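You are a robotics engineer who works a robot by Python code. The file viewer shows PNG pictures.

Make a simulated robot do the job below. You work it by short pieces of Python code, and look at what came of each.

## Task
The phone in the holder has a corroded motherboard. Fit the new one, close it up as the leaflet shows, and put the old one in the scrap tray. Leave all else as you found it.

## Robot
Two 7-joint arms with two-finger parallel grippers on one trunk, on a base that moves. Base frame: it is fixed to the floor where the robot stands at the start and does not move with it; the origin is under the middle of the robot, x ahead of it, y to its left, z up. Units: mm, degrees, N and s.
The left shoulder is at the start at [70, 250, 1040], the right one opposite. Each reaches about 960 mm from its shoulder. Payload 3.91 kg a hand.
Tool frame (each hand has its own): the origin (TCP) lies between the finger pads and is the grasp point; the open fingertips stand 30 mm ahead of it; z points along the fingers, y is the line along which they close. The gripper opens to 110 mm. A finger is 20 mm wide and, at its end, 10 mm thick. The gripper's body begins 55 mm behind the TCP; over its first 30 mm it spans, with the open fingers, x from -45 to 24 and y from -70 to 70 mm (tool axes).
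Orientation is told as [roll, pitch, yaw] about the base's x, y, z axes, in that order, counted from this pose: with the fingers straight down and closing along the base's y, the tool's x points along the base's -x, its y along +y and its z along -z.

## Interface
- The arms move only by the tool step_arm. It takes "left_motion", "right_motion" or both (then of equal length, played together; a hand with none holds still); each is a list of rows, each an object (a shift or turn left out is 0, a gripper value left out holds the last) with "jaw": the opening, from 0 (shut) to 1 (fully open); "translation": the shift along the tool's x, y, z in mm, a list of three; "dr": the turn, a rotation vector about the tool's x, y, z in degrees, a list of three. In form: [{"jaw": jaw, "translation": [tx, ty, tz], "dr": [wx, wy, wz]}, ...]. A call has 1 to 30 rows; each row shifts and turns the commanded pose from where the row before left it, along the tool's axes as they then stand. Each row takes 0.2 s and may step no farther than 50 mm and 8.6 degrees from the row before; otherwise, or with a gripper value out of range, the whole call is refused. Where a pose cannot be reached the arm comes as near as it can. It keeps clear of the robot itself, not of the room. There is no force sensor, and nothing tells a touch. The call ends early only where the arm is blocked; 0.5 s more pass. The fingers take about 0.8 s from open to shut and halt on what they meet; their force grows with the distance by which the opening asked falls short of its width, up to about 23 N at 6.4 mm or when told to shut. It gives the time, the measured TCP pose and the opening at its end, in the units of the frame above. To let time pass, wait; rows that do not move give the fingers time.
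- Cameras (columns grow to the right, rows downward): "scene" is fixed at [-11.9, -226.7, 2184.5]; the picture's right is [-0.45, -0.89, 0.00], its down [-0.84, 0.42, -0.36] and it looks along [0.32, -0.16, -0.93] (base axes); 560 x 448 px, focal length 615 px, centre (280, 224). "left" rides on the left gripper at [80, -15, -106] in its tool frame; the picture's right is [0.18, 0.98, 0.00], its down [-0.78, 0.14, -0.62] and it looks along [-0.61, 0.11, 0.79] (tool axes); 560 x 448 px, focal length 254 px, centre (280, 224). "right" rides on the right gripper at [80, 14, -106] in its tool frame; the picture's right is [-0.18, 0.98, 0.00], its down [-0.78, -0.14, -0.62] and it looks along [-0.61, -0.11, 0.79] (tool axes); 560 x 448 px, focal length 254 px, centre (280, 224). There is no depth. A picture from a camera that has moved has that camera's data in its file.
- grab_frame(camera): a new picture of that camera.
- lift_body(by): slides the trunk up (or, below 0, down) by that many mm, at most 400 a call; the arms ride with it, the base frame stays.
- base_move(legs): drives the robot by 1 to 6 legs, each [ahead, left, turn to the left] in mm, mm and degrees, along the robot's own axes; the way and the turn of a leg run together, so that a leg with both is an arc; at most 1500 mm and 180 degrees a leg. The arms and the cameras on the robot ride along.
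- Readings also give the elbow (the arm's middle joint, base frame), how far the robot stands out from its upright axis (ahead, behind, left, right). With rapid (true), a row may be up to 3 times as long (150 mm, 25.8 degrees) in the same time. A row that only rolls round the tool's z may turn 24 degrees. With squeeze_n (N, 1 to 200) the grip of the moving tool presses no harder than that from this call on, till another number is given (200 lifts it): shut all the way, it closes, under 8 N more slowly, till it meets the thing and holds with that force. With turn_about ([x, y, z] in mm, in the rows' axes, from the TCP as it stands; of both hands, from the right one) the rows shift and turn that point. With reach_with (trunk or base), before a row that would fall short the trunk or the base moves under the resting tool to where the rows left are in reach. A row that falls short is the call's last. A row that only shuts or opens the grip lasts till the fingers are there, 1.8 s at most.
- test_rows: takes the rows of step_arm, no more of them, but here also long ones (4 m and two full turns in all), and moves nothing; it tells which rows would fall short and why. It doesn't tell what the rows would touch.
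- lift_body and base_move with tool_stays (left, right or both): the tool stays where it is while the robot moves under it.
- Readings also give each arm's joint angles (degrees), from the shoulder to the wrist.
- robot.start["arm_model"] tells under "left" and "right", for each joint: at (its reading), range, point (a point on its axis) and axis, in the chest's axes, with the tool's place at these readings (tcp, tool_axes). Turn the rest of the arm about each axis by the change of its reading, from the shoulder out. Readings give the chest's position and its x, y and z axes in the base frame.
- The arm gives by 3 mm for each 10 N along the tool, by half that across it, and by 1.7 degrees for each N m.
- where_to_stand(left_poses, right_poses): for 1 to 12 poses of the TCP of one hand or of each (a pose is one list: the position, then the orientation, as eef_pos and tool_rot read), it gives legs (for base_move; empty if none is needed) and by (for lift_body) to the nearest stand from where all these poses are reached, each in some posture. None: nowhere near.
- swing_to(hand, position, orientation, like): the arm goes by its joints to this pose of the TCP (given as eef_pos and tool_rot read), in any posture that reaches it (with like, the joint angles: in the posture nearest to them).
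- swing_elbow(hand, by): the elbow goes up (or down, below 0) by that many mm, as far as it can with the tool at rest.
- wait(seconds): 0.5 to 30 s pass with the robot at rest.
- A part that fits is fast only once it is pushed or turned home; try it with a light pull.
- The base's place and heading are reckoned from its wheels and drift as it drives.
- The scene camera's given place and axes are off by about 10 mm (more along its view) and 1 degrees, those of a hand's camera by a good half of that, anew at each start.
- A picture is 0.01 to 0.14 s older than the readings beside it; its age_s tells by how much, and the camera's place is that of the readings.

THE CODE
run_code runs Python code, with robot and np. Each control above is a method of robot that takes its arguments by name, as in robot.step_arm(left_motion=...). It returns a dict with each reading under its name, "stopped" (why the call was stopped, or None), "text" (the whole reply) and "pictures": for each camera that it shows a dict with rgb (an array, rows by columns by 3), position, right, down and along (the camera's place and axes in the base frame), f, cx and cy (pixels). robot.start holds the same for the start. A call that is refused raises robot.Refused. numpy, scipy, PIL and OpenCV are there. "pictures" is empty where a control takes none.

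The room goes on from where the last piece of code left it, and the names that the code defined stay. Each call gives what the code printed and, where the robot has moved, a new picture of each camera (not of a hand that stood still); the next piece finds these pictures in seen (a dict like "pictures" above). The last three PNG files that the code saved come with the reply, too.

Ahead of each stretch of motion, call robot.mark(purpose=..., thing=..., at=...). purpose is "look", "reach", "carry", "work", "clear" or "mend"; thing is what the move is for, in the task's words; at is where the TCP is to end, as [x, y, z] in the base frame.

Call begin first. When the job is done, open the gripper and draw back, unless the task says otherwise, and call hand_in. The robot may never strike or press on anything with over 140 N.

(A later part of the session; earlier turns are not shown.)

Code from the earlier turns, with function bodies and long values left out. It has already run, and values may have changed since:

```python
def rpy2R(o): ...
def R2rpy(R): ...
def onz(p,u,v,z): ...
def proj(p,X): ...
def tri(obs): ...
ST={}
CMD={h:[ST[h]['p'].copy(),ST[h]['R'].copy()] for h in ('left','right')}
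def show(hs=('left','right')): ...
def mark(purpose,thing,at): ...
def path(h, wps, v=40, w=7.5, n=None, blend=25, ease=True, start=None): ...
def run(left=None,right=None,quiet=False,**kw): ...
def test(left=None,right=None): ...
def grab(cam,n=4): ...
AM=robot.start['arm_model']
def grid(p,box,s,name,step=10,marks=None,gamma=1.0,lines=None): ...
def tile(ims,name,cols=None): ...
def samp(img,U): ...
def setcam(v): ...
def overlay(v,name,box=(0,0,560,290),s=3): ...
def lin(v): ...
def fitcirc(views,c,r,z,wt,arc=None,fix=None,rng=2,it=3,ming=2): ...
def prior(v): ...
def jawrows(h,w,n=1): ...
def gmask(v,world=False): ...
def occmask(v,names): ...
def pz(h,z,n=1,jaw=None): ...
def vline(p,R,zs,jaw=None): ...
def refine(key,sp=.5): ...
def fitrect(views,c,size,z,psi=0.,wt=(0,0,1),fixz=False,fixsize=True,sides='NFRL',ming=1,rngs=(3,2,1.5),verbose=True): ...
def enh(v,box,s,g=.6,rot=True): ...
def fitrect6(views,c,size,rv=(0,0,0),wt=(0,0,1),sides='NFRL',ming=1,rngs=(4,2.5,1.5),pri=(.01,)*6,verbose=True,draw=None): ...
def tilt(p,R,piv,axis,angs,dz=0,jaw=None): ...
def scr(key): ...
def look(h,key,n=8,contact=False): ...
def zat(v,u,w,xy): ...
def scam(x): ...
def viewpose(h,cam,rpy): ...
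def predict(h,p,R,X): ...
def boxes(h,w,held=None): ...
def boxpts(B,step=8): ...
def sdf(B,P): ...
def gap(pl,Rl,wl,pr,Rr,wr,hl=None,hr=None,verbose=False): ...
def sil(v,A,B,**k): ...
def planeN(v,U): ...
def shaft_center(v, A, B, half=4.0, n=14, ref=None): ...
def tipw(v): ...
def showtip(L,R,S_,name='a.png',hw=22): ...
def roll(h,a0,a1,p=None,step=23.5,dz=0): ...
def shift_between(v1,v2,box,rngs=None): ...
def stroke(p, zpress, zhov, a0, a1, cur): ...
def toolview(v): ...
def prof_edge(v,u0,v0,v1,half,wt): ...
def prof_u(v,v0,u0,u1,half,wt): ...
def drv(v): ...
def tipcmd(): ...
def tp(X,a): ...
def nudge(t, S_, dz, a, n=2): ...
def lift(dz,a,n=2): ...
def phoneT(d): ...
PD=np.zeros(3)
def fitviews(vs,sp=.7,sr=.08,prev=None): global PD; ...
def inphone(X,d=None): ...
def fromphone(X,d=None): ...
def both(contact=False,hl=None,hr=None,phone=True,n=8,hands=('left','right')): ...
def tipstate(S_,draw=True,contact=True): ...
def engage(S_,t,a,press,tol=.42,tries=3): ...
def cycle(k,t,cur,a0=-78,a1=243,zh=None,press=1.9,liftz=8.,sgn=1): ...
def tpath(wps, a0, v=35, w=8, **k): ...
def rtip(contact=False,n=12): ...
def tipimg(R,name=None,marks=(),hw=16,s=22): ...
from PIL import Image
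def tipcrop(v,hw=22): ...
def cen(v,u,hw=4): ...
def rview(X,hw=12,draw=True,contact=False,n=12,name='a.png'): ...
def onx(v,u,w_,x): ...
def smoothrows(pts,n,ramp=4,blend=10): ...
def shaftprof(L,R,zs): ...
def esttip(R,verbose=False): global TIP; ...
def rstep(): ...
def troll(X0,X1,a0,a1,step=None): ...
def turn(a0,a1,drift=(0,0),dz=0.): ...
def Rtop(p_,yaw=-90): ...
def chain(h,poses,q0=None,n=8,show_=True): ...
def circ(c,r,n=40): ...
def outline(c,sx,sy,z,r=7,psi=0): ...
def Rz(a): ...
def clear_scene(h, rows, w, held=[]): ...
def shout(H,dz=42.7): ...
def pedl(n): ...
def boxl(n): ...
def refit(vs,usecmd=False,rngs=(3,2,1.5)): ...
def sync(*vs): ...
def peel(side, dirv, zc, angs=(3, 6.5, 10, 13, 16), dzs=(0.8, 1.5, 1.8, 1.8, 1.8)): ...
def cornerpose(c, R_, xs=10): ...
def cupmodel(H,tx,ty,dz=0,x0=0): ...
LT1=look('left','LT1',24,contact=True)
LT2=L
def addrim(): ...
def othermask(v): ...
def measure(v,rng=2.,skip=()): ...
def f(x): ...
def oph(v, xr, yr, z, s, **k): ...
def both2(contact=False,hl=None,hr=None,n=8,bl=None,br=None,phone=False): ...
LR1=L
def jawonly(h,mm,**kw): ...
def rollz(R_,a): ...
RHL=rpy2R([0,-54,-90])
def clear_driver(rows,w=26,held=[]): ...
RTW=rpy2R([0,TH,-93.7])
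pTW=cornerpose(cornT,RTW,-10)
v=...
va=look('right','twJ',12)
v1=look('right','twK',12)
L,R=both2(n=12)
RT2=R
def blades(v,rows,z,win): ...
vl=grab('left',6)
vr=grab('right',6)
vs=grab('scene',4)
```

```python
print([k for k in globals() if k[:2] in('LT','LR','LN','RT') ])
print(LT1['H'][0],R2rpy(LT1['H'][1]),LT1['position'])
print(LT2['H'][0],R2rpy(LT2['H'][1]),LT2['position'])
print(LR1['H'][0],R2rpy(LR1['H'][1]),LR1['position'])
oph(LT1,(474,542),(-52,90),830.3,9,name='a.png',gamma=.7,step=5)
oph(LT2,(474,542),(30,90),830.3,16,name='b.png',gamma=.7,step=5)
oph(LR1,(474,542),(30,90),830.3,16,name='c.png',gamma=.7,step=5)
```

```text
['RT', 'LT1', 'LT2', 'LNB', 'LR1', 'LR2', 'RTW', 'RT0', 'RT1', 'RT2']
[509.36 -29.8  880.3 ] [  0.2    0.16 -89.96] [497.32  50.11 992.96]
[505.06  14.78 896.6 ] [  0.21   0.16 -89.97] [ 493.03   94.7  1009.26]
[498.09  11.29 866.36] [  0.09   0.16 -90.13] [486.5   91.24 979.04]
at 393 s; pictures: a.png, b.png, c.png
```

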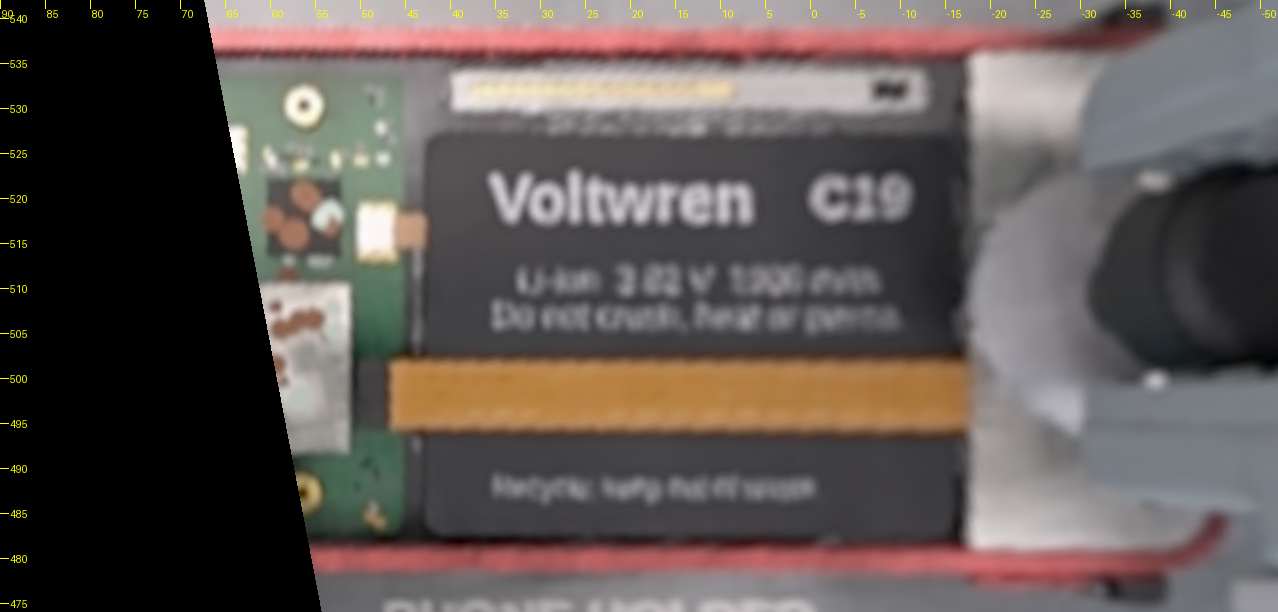

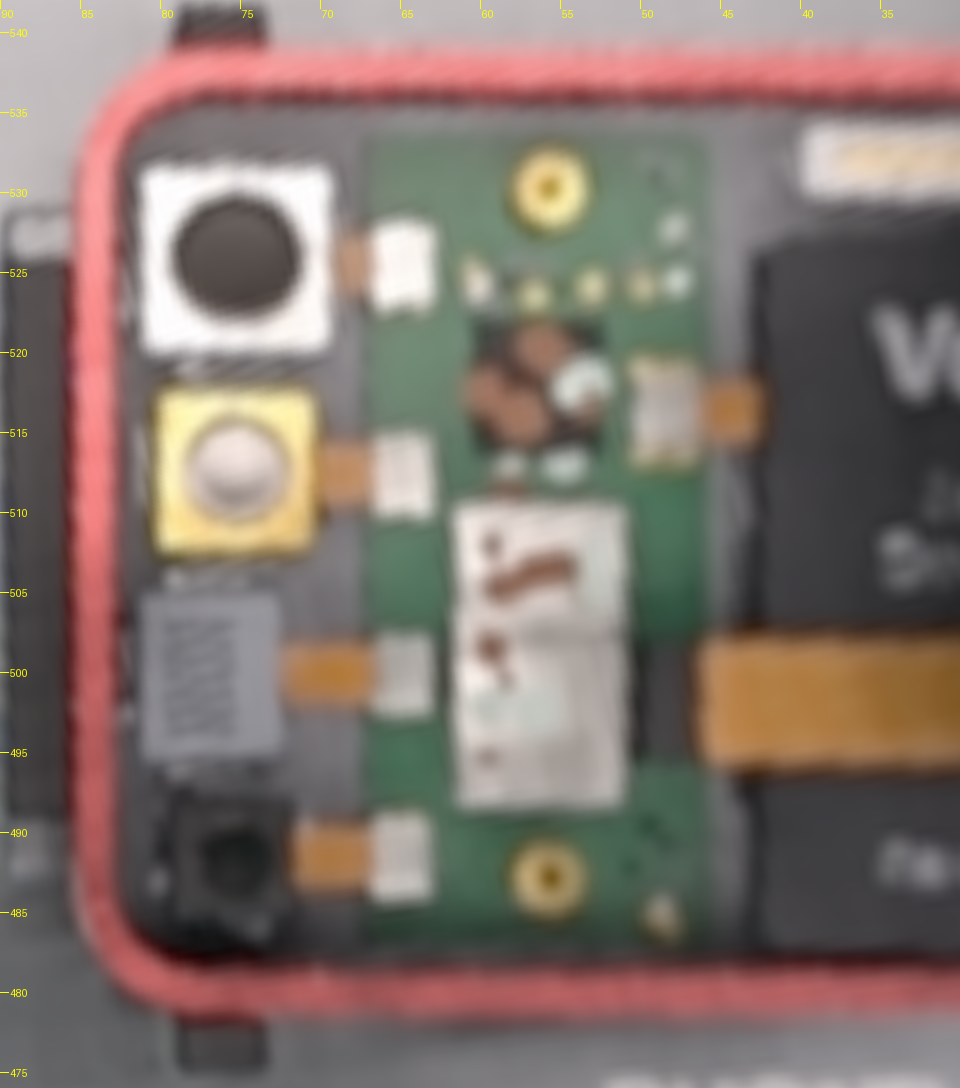

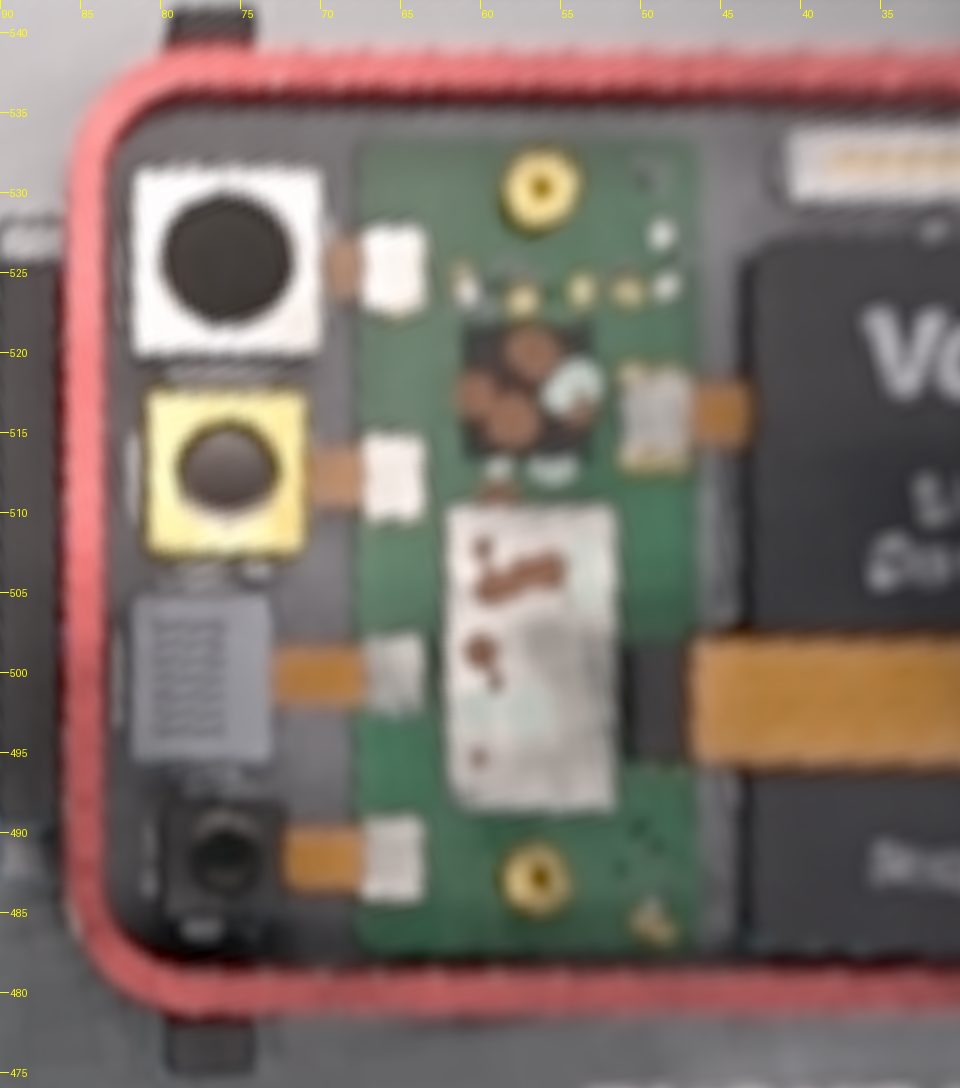

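```python
mark('reach','tweezers',pTW)
jawonly('right',0)
RT3=look('right','RT3',10,contact=True)
for rg_ in (3,2,1.5):
    measure(RT3,rg_); fitviews([RT3])
print(RT3['H'][0],R2rpy(RT3['H'][1]),len(RT3['obs']))
grid(RT3,(240,100,340,230),8,'a.png',step=10)
```

```text
right jaw 0 w 1.0 dt 0.5
[ 403.19 -266.02  829.2 ] [ -0.2   54.94 -93.86] 8
at 394 s; pictures: scene, right, a.png
```

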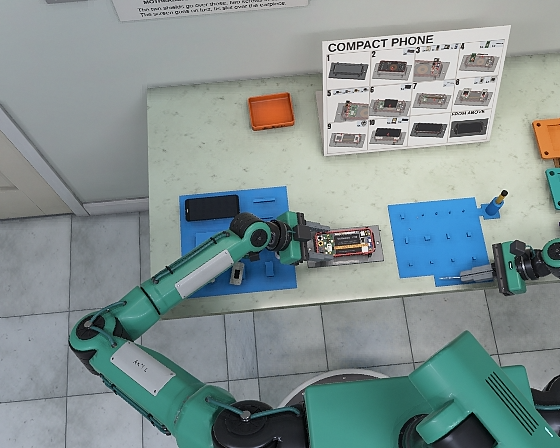

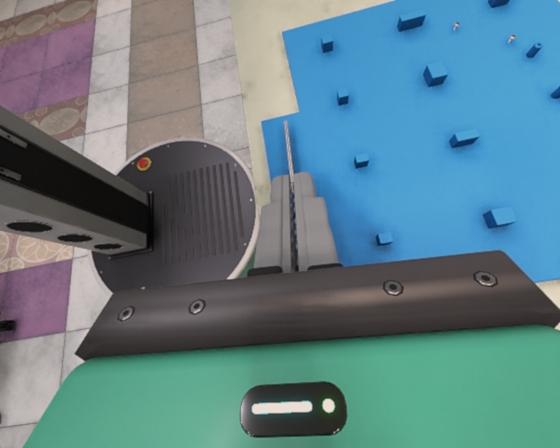

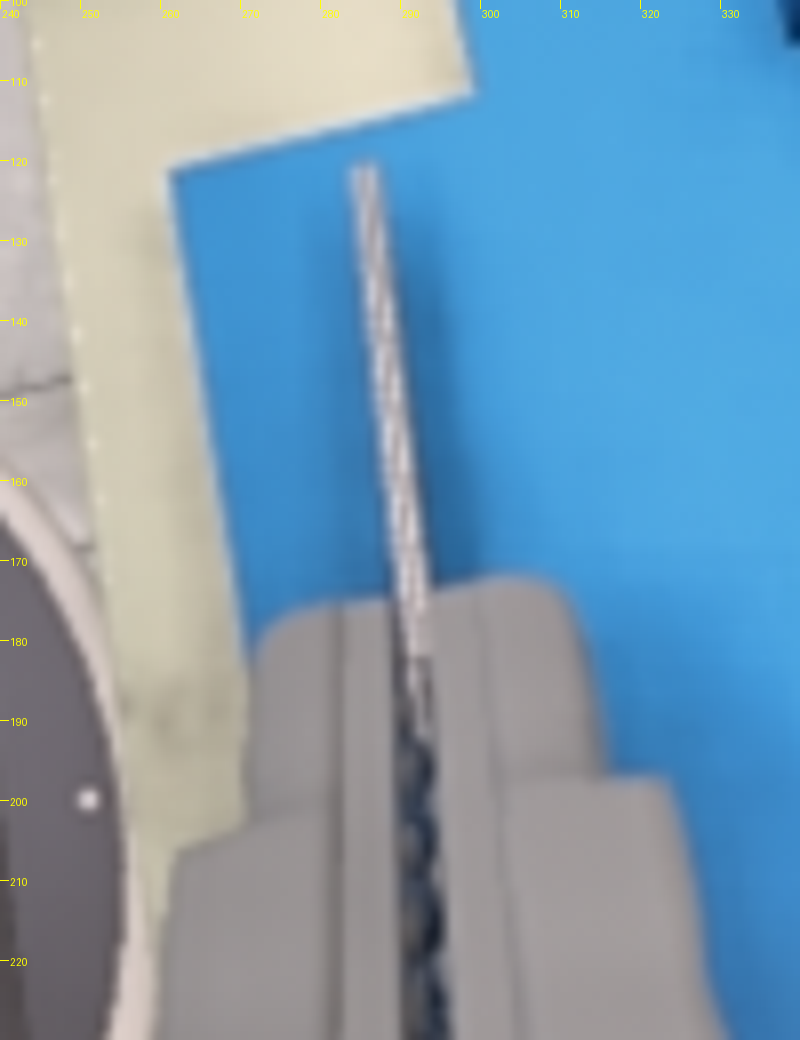

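```python
X=onz(RT3,285.6,120.2,808.3);Ht=RT3['H'];print(X,(X-Ht[0])@Ht[1])
print(np.array(AM['right']['range']).round(0)); print(np.array(AM['left']['range']).round(0))
TWT=np.array([31.5,0,69.])
RU=rpy2R([0,-35,90]);print(RU.round(2))
def upose(tip,R=None):
    R=RU if R is None else R
    return np.asarray(tip,float)-R@TWT
p1=pTW+[10,0,70]
for sg in (1,-1):
    print('sg',sg)
    q=chain('right',[(p1,RTW),(np.array([440,-200,930.]),rollz(rpy2R([0,48,-92]),sg*60)),(np.array([470,-130,940.]),rollz(rpy2R([0,42,-91]),sg*120)),(upose([498.4,48.4,860]),RU),(upose([498.4,48.4,829]),RU),(upose([643.5,220,815]),RU),(upose([435,163,805]),RU),(upose([575,163,805]),RU)])
```

```text
[ 407.79 -189.19  808.3 ] [27.1  -0.32 75.01]
[[ -66.  170.]
 [ -23.  147.]
 [-147.  147.]
 [   2.  144.]
 [-164.  164.]
 [-115.  115.]
 [-172.  172.]]
[[ -66.  170.]
 [ -23.  147.]
 [-147.  147.]
 [   2.  144.]
 [-164.  164.]
 [-115.  115.]
 [-172.  172.]]
[[-0.   -1.    0.  ]
 [-0.82  0.    0.57]
 [-0.57  0.   -0.82]]
sg 1
[ 413. -265.  899.] [  0.  55. -94.] q [  84.   81. -115.  121.  138.  -37.   92.] err 0.0 elbow [ 152. -636. 1175.] wrist [ 403. -420. 1008.]
[ 440. -200.  930.] [ -44.   22. -161.] q [ 105.   67. -132.  124.  129.  -30.  172.] err 0.0 elbow [ 238. -607. 1223.] wrist [ 435. -341. 1057.]
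[ 470. -130.  940.] [-38. -20. 156.] q [ 100.   60. -134.  124.  164.   -9.  172.] err 32.3 elbow [ 285. -582. 1216.] wrist [ 422. -303. 1014.]
[498.  35. 935.] [  0. -35.  90.] q [ 12. -23. -26. 118. 164. 115. 115.] err 51.7 elbow [166. -80. 838.] wrist [ 419.   -3. 1098.]
[498.  35. 904.] [  0. -35.  90.] q [ 11. -23. -25. 115. 164. 115. 113.] err 18.5 elbow [158. -81. 836.] wrist [ 429.   -2. 1076.]
[644. 206. 890.] [  0. -35.  90.] q [ 26. -23. -36.  82. 164.  77. 142.] err 33.4 elbow [245. -77. 871.] wrist [ 501.  148. 1016.]
[435. 149. 880.] [  0. -35.  90.] q [  0. -23. -41. 114. 164.  99. 129.] err 31.8 elbow [ 88. -76. 828.] wrist [ 347.   85. 1038.]
[575. 149. 880.] [  0. -35.  90.] q [ 17. -23. -33.  96. 164.  91. 131.] err 26.0 elbow [194. -78. 848.] wrist [ 462.  102. 1030.]
sg -1
[ 413. -265.  899.] [  0.  55. -94.] q [  84.   81. -115.  121.  138.  -37.   92.] err 0.0 elbow [ 152. -636. 1175.] wrist [ 403. -420. 1008.]
[ 440. -200.  930.] [ 44.  22. -23.] q [  87.   71. -110.  124.  119.  -37.   60.] err 0.0 elbow [ 218. -617. 1177.] wrist [ 435. -341. 1057.]
[ 470. -130.  940.] [ 38. -20.  22.] q [  87.   58. -105.  122.  105.  -39.   22.] err 0.0 elbow [ 299. -573. 1176.] wrist [ 468. -257. 1081.]
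[498.  35. 935.] [  0. -35.  90.] q [  89.   30. -104.  111.   91.  -42.  -12.] err 0.0 elbow [ 428. -427. 1180.] wrist [ 498.  -74. 1090.]
[498.  35. 904.] [  0. -35.  90.] q [  86.   29. -106.  109.   88.  -40.  -12.] err 0.0 elbow [ 429. -423. 1163.] wrist [ 498.  -74. 1059.]
[644. 206. 890.] [  0. -35.  90.] q [ 80.  -1. -97.  62. 104. -49. -35.] err 0.0 elbow [ 464. -219. 1117.] wrist [ 643.   97. 1045.]
[435. 149. 880.] [  0. -35.  90.] q [  83.   13. -107.  108.   71.  -40.   11.] err 0.0 elbow [ 462. -314. 1139.] wrist [ 435.   40. 1035.]
[575. 149. 880.] [  0. -35.  90.] q [  81.   11. -101.   84.   95.  -43.  -22.] err 0.0 elbow [ 462. -301. 1124.] wrist [ 575.   40. 1035.]
at 394 s; pictures: none, as the robot has not moved
```

```python
TWT=np.array([26.8,-0.3,75.])
TAX=np.array([np.sin(np.radians(35)),0,np.cos(np.radians(35))])
def twpts(p,R,t=None):
    t=TWT if t is None else t
    return np.array([p+R@(t-TAX*s) for s in np.linspace(0,120,13)])
wps=[(pTW+[2,0,35],RTW),(np.array([420,-240,905.]),rollz(rpy2R([0,52,-93]),-20)),(np.array([445,-190,935.]),rollz(rpy2R([0,47,-92]),-70)),(np.array([475,-110,945.]),rollz(rpy2R([0,41,-91]),-130)),(upose([498.4,30,862]),RU),(upose([498.4,48.4,846]),RU)]
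rows=path('right',wps,v=35,w=8)
print(len(rows))
print(clear_scene('right',rows,1))
print(clear_driver(rows,1))
print([round(twpts(p,R)[:,2].min()) for p,R,_ in rows])
print([round(gap(*CMD['left'],58,p,R,1)) for p,R,_ in rows])
test(right=rows[:30])
```

```text
26
[(99, 19), (99, 43), (99, 58), (99, 71), (99, 78), (99, 82), (99, 86), (99, 91), (99, 96), (99, 100), (99, 104), (99, 106), (99, 108), (99, 108), (99, 109), (99, 109), (99, 110), (99, 111), (99, 111), (90, 110), (77, 109), (76, 108), (76, 108), (75, 107), (69, 101), (59, 91)]
[78, 73, 61, 60, 69, 82, 96, 103, 105, 102, 93, 86, 85, 91, 103, 117, 126, 130, 137, 152, 171, 187, 191, 199, 211, 220]
[825, 849, 863, 875, 881, 883, 885, 887, 888, 890, 889, 888, 886, 884, 882, 880, 879, 877, 875, 872, 869, 867, 865, 863, 856, 846]
[289, 284, 276, 268, 261, 254, 248, 241, 235, 229, 222, 213, 204, 195, 186, 177, 168, 160, 147, 132, 119, 106, 94, 77, 57, 47]
every row is in reach
at 394 s; pictures: scene
```

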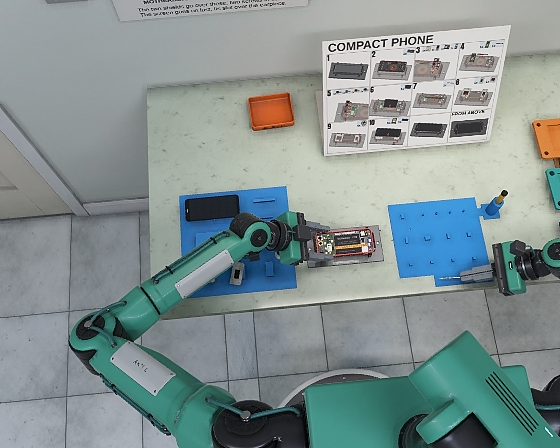

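```python
mark('carry','tweezers to the ribbon',upose([498.4,48.4,846]))
run(right=rows)
L,R=both2(contact='left')
tile([grid(L,(230,140,340,250),7,None),grid(R,(230,70,340,180),7,None)],'a.png')
print(proj(L,CMD['right'][0]+RU@TWT),proj(R,CMD['right'][0]+RU@TWT))
```

```text
right p [499.25  26.72 921.5 ] rpy [ -0.3 -35.   89.9] w 1.0 err [ 1.15 -0.61 -1.31] [-0.   -0.25 -0.27] q [  88.   31. -104.  112.   88.  -42.  -11.] e [ 424. -435. 1167.]
chest [   6.51    5.08 1187.9 ] t 399.3
L [508.27  79.92 850.39] [  0.1  -53.98 -90.3 ] 4 R [499.21  26.38 921.84] [ -0.16 -34.97  90.01] 9 PD [0.21 0.21 0.28] ['roxF', 'roxN', 'roxF', 'royL']
[257.71 202.49] [287.94 122.49]
at 399 s; pictures: scene, right, a.png
```

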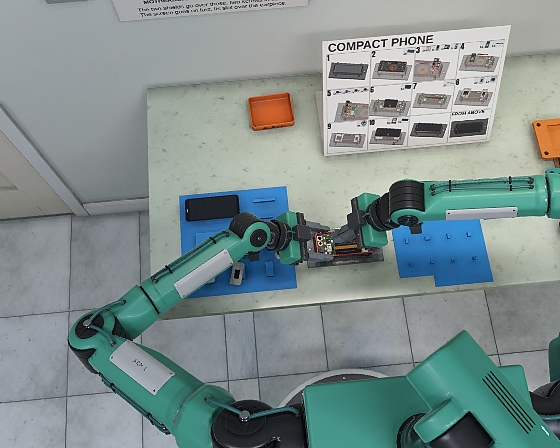

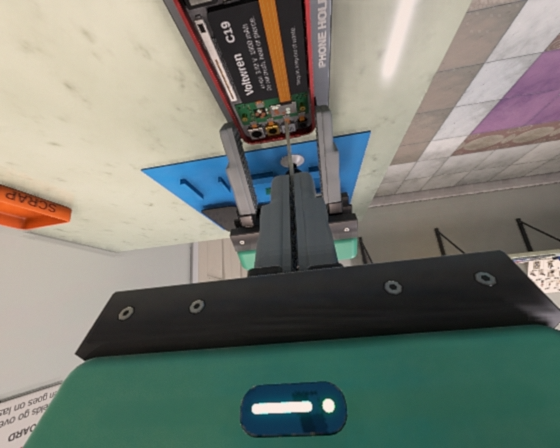

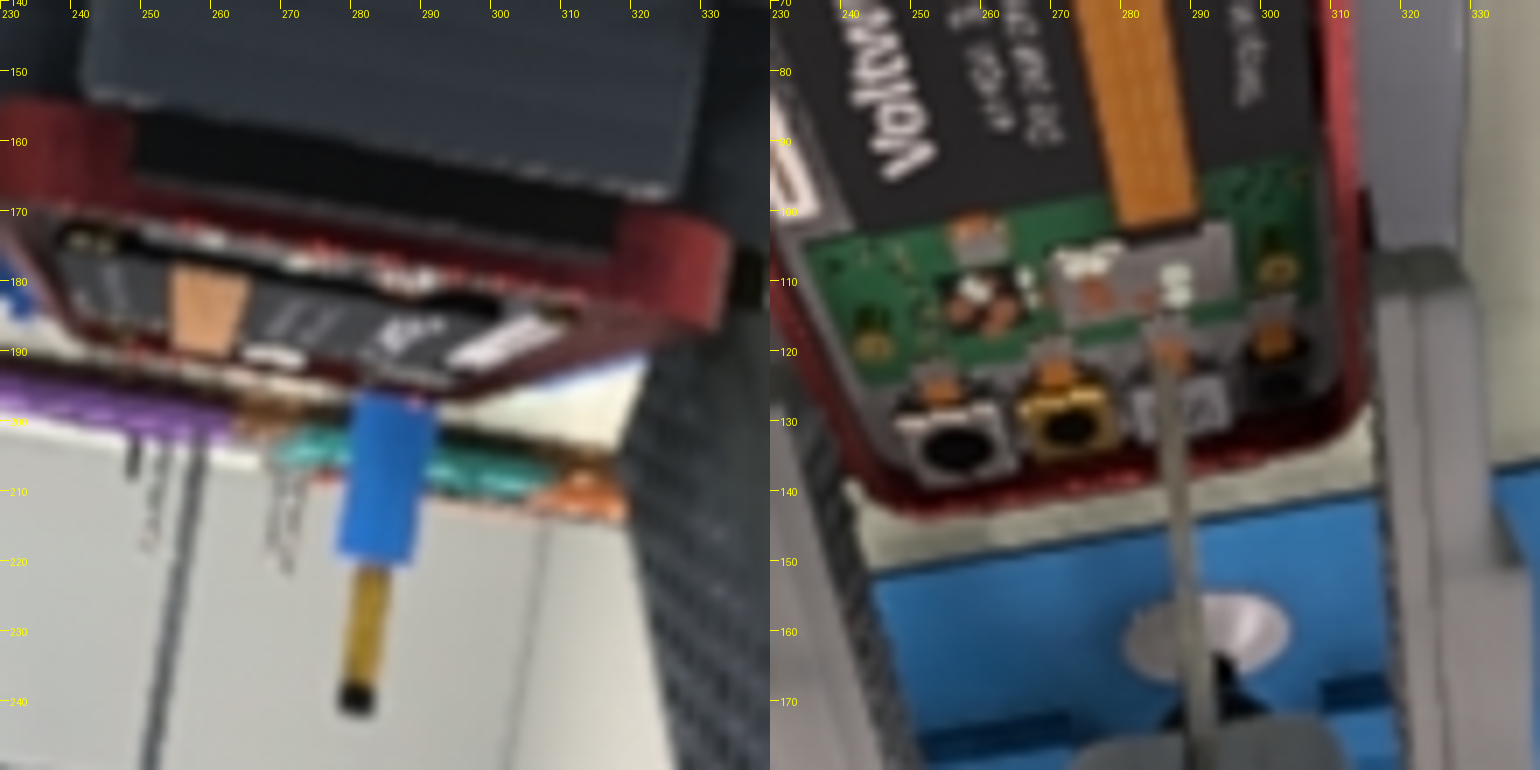

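```python
L0,R0_=L,R
tile([grid(L,(243,188,273,218),24,None,step=5),grid(R,(271,105,301,135),24,None,step=5,gamma=.8)],'a.png')
Image.fromarray(L['rgb']).resize((1120,896),Image.BICUBIC).save('b.png')
```

```text
at 399 s; pictures: a.png, b.png
```

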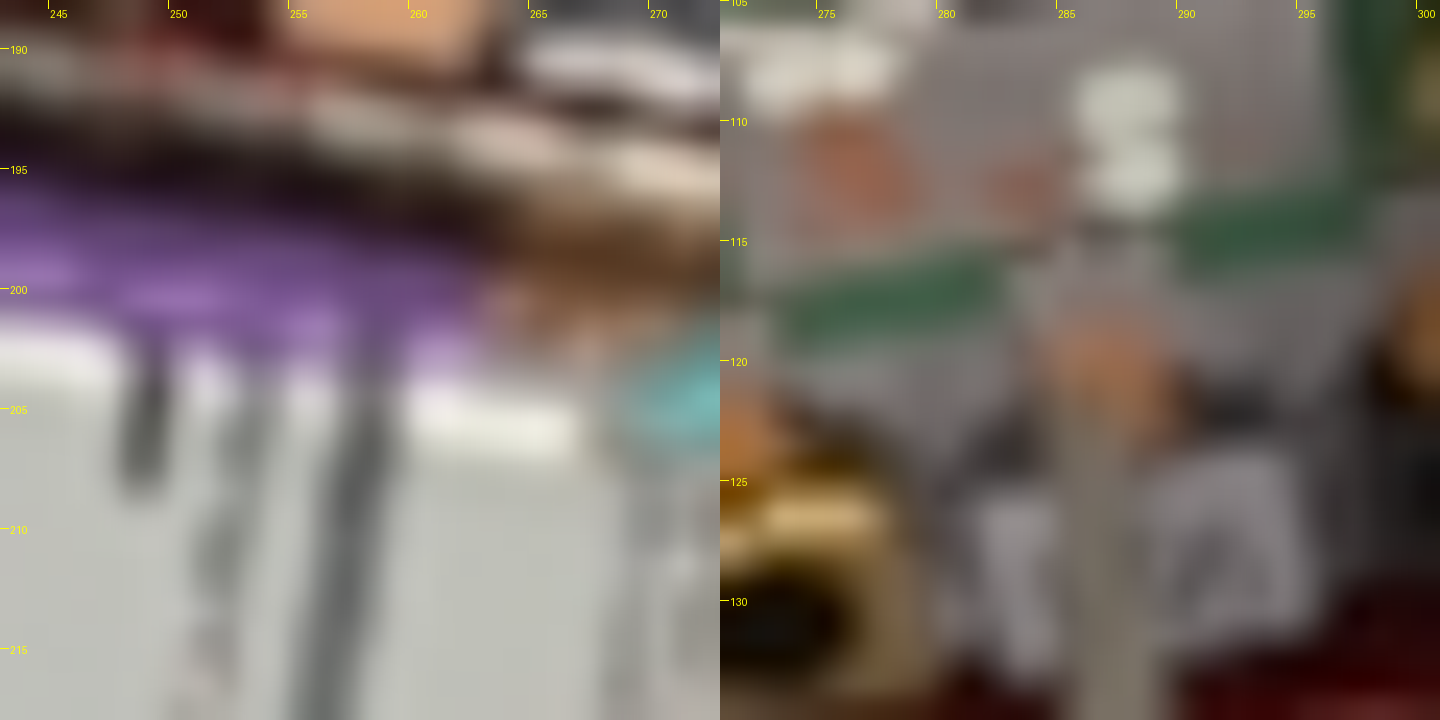

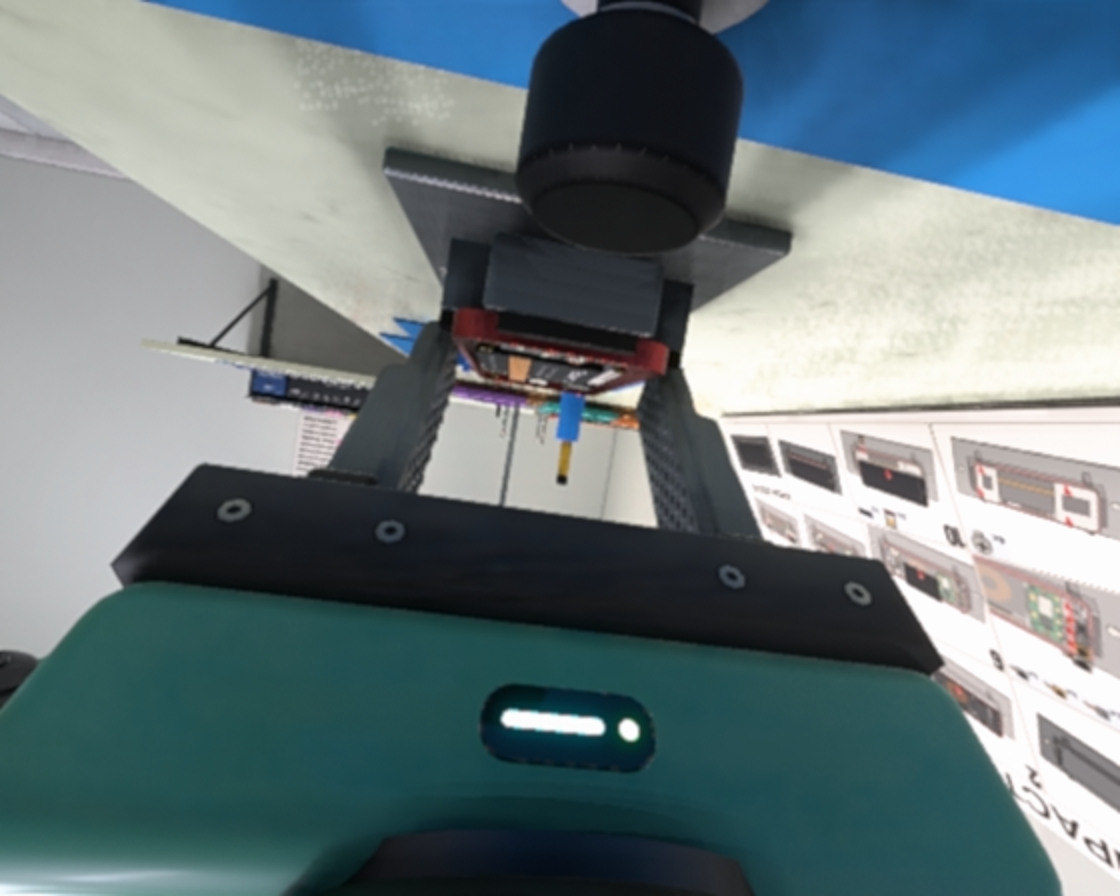

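```python
import cv2
a=vl['rgbf'];b=L0['rgbf']
d=np.abs(b*a[205:240,275:300].mean()/b[205:240,275:300].mean()-a).sum(-1)
tile([grid(np.clip(np.dstack([d*2]*3),0,255).astype(np.uint8),(243,188,273,218),24,None,step=5),grid(vl,(243,188,273,218),24,None,step=5)],'a.png')
for vv in (200,201):
    X,e=tri([(L0,258.7,vv),(R0_,285.7,120.3)]);print(X,e,(X-R0_['H'][0])@R0_['H'][1])
```

```text
[499.25  47.91 844.28] [0.46, 0.46] [26.81  0.16 75.9 ]
[499.29  47.15 844.9 ] [0.39, 0.39] [27.07  0.12 74.96]
at 399 s; pictures: a.png
```

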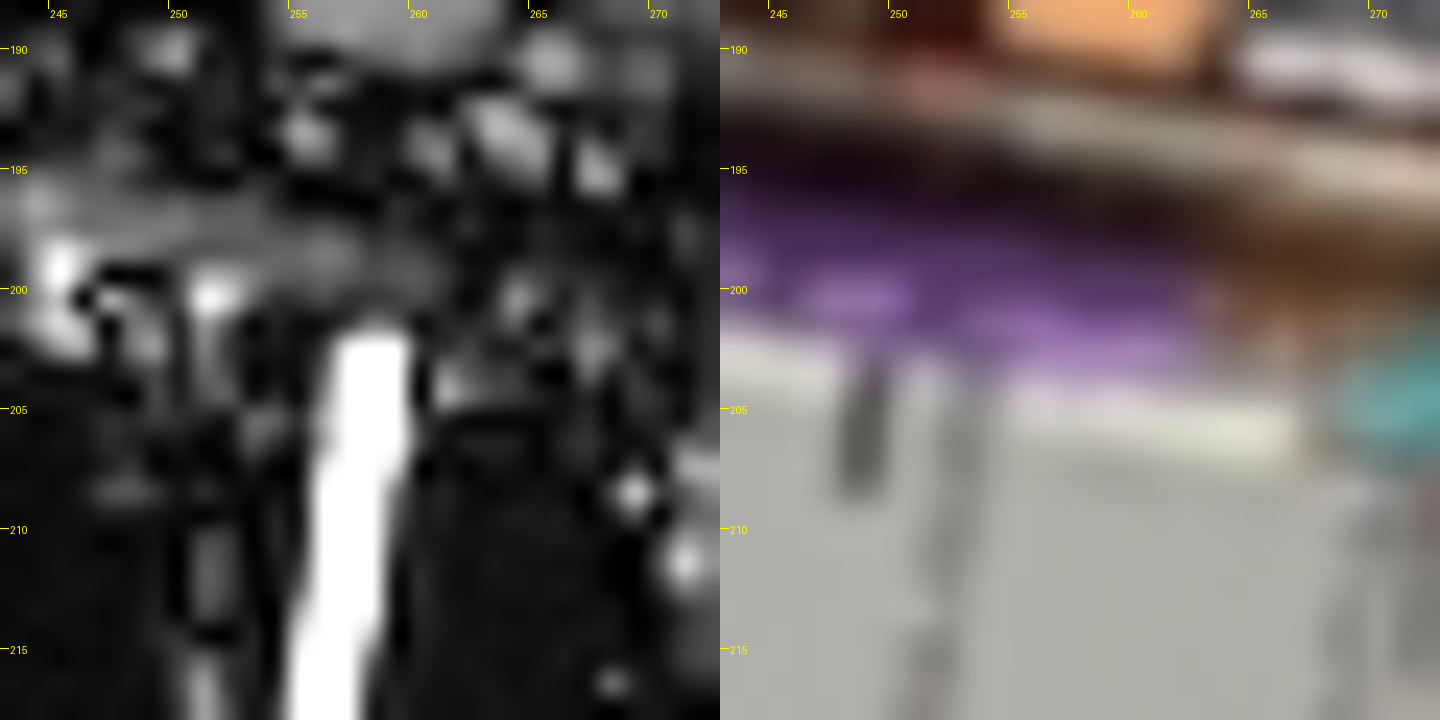

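```python
sync(R0_);TWT=np.array([26.4,0,75.2])
def tipR(): return CMD['right'][0]+CMD['right'][1]@TWT
TAILH=111.
def tailpose(tip): return cornerpose(np.asarray(tip,float)+[0,0,TAILH],RHL)
tip=tipR();pt=tailpose(tip);print(tip,pt)
p0=CMD['left'][0]
rows=[(p0.copy(),RHL,68),(p0+[0,0,3],RHL,68)]+path('left',[(np.array([pt[0]+3,pt[1]+16,pt[2]-45]),RHL,68),(pt+[0,9,0],RHL,40),(pt,RHL,14)],v=28,blend=14,start=(p0+[0,0,3],RHL))
print([(round(gap(p,R_,j,*CMD['right'],1)),j) for p,R_,j in rows]);test(left=rows)
```

```text
[499.21  47.88 845.1 ] [499.21  66.28 981.82]
[(48, 68), (49, 68), (39, 68), (22, 68), (19, 68), (20, 40), (29, 40), (19, 14)]
every row is in reach
at 399 s; pictures: scene
```

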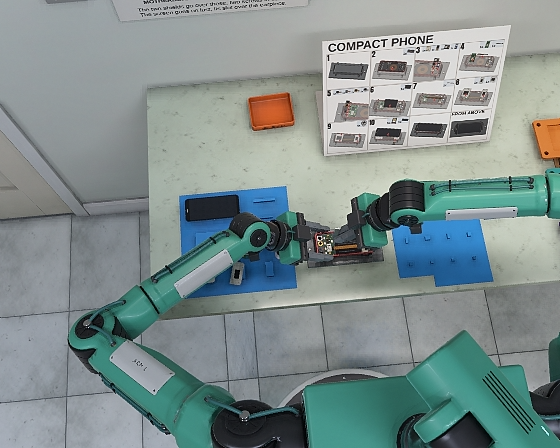

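```python
mark('reach',"tweezers' tail",pt)
run(left=rows)
L,R=both2()
tip=R['H'][0]+R['H'][1]@TWT
ax=-R['H'][1]@TAX
tile([grid(L,(230,120,340,260),6,None,marks=[proj(L,tip+ax*s) for s in (100,107,111,120)]),grid(R,(230,70,340,210),6,None,marks=[proj(R,tip)])],'a.png')
```

```text
left p [498.98  67.99 981.7 ] rpy [  0.  -53.9 -90. ] w 13.5 err [-0.23  1.71 -0.12] [ 0.1 -0.   0. ] q [ 61.  49. -70. 117. 100. -49. -35.] e [ 316.  543. 1061.]
chest [   5.5     4.91 1190.7 ] t 402.0
L [499.27  68.7  980.95] [ -0.04 -53.92 -89.94] 7 R [498.92  26.48 921.84] [ -0.15 -35.08  89.9 ] 12 PD [ 0.02 -0.13  0.19] ['roxN', 'roxF', 'royR', 'roxN', 'roxF', 'royL']
at 402 s; pictures: scene, left, a.png
```

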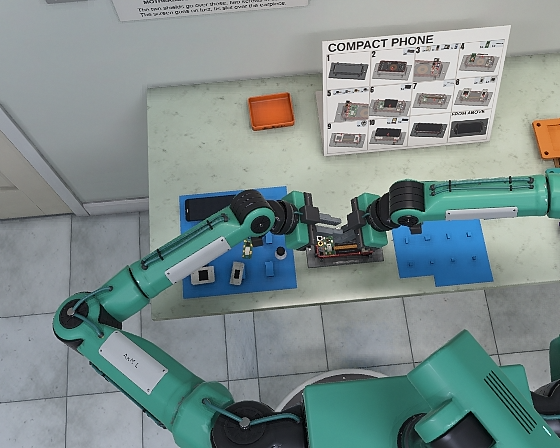

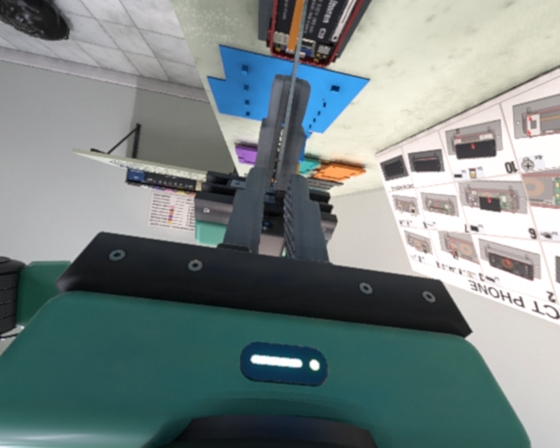

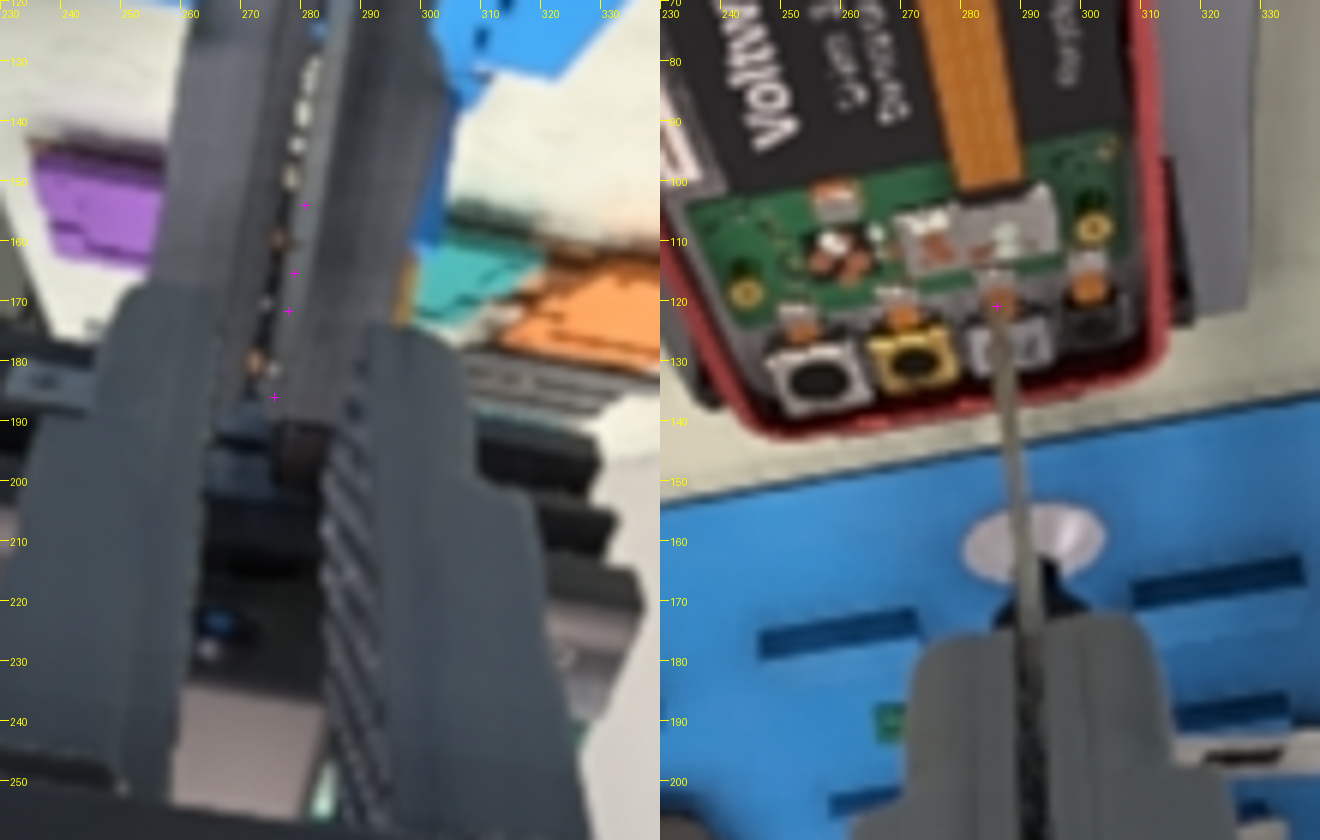

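```python
sync(L,R)
tip=tipR();pt=tailpose(tip);pt[0]=499.25
run(left=[(pt,RHL,8),(pt,RHL,0),(pt,RHL,0)],quiet=True);print(ST['left']['w'])
La=look('left','La',8);Ra=look('right','Ra',8)
mark('work','tweezers, let the tips open',CMD['right'][0])
jawonly('right',14)
L,R=both2()
tile([grid(L,(240,0,340,210),4,None),grid(Ra,(250,90,330,200),7.6,None),grid(R,(250,90,330,200),7.6,None)],'a.png')
```

```text
1.2
right jaw 14 w 14.2 dt 0.6
L [499.29  65.61 982.48] [ -0.04 -53.89 -90.02] 8 R [498.98  26.69 921.62] [ -0.04 -35.08  89.94] 14 PD [0.13 0.22 0.27] ['roxN', 'roxF', 'roxN', 'roxF', 'royL']
at 403 s; pictures: scene, right, left, a.png
```

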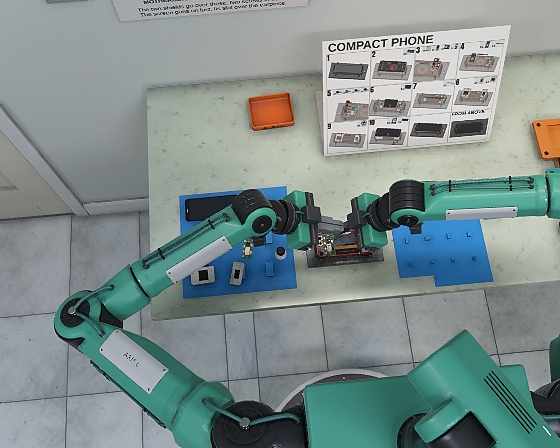

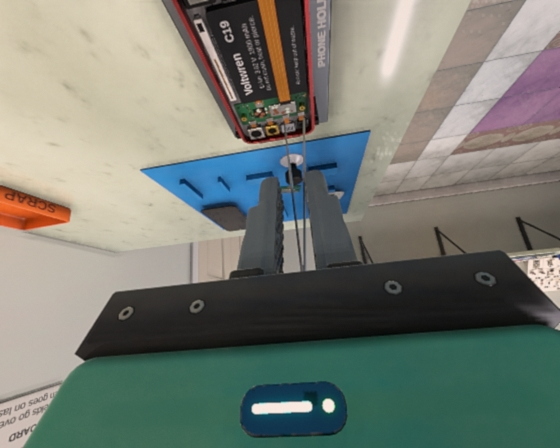

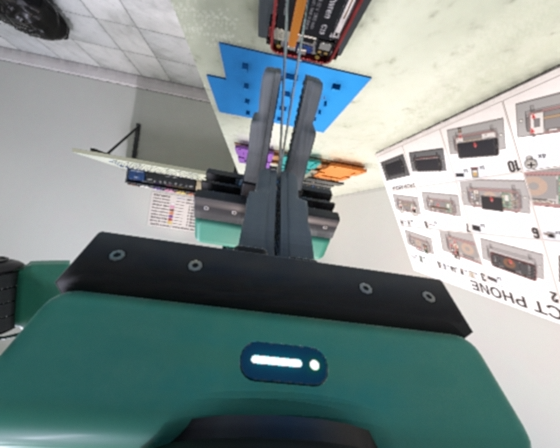

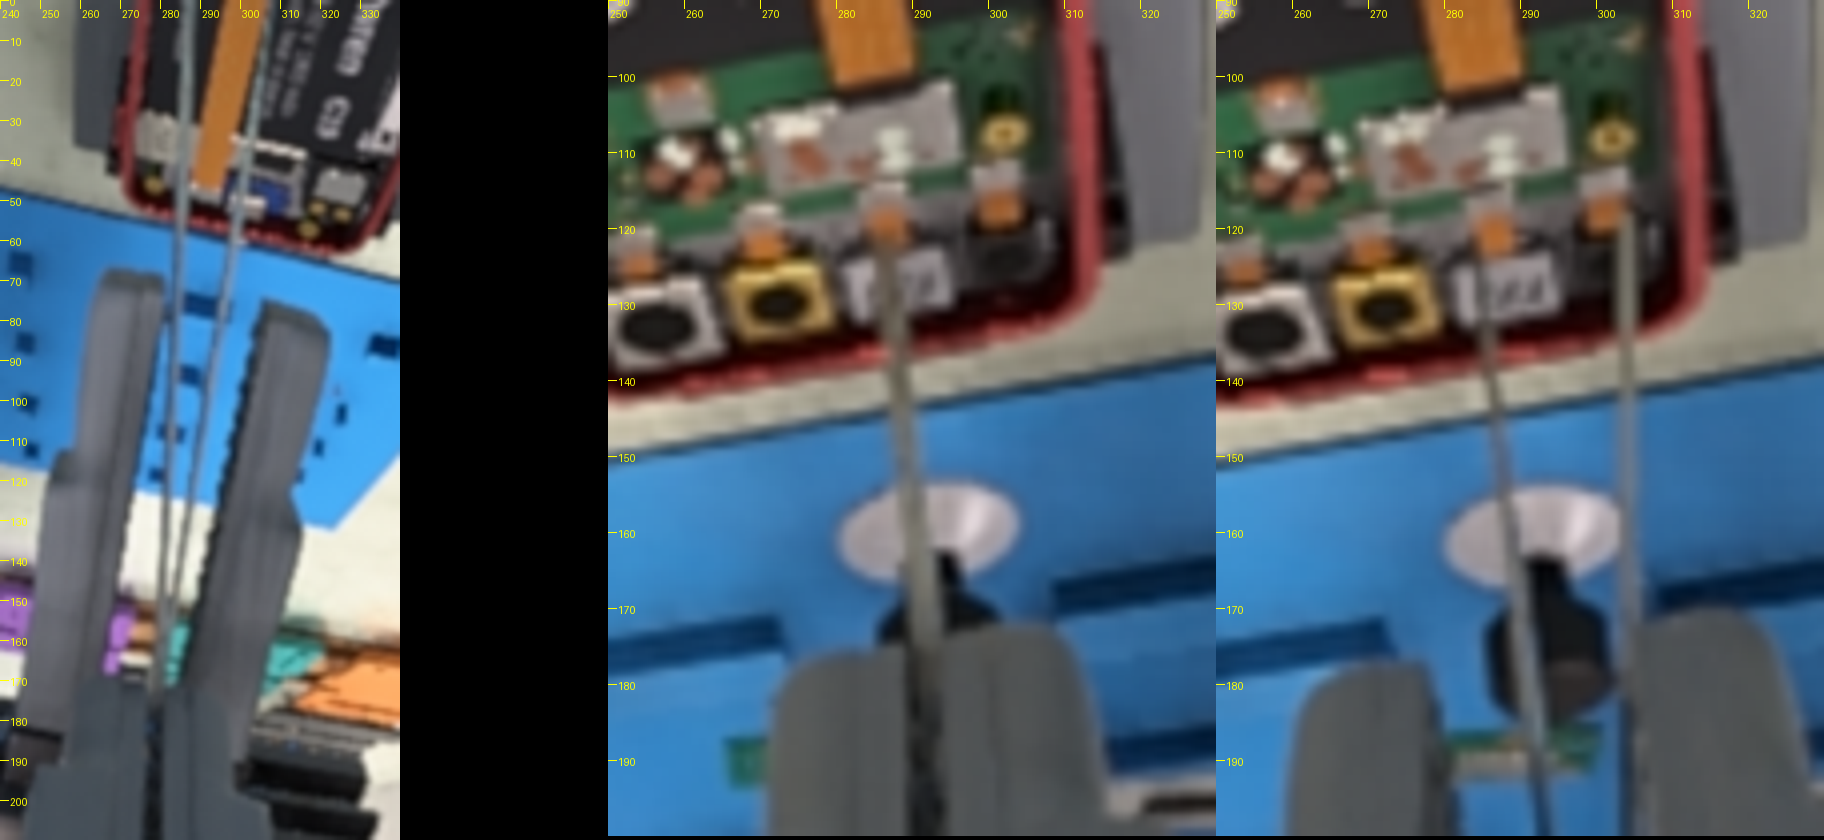

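```python
R=look('right','Ro',24);L=look('left','Lo',12);refit([L,R],usecmd=True);Ro,Lo=R,L
print(R['H'][0],PD,R['position'])
print(onz(R,284.3,121,845.1),onz(R,304.0,117.3,845.9))
grid(R,(228,88,320,148),18,'a.png',step=5,gamma=.75)
ims=[oph(v,(478,540),(40,88),829.,14,gamma=.7,step=5) for v in (LT2,R)]
tile(ims,'b.png')
```

```text
[499.01  26.53 921.58] [ 0.13 -0.06  0.26] [491.26 -96.85 962.07]
[500.32  47.45 845.1 ] [486.92  46.37 845.9 ]
at 403 s; pictures: a.png, b.png
```

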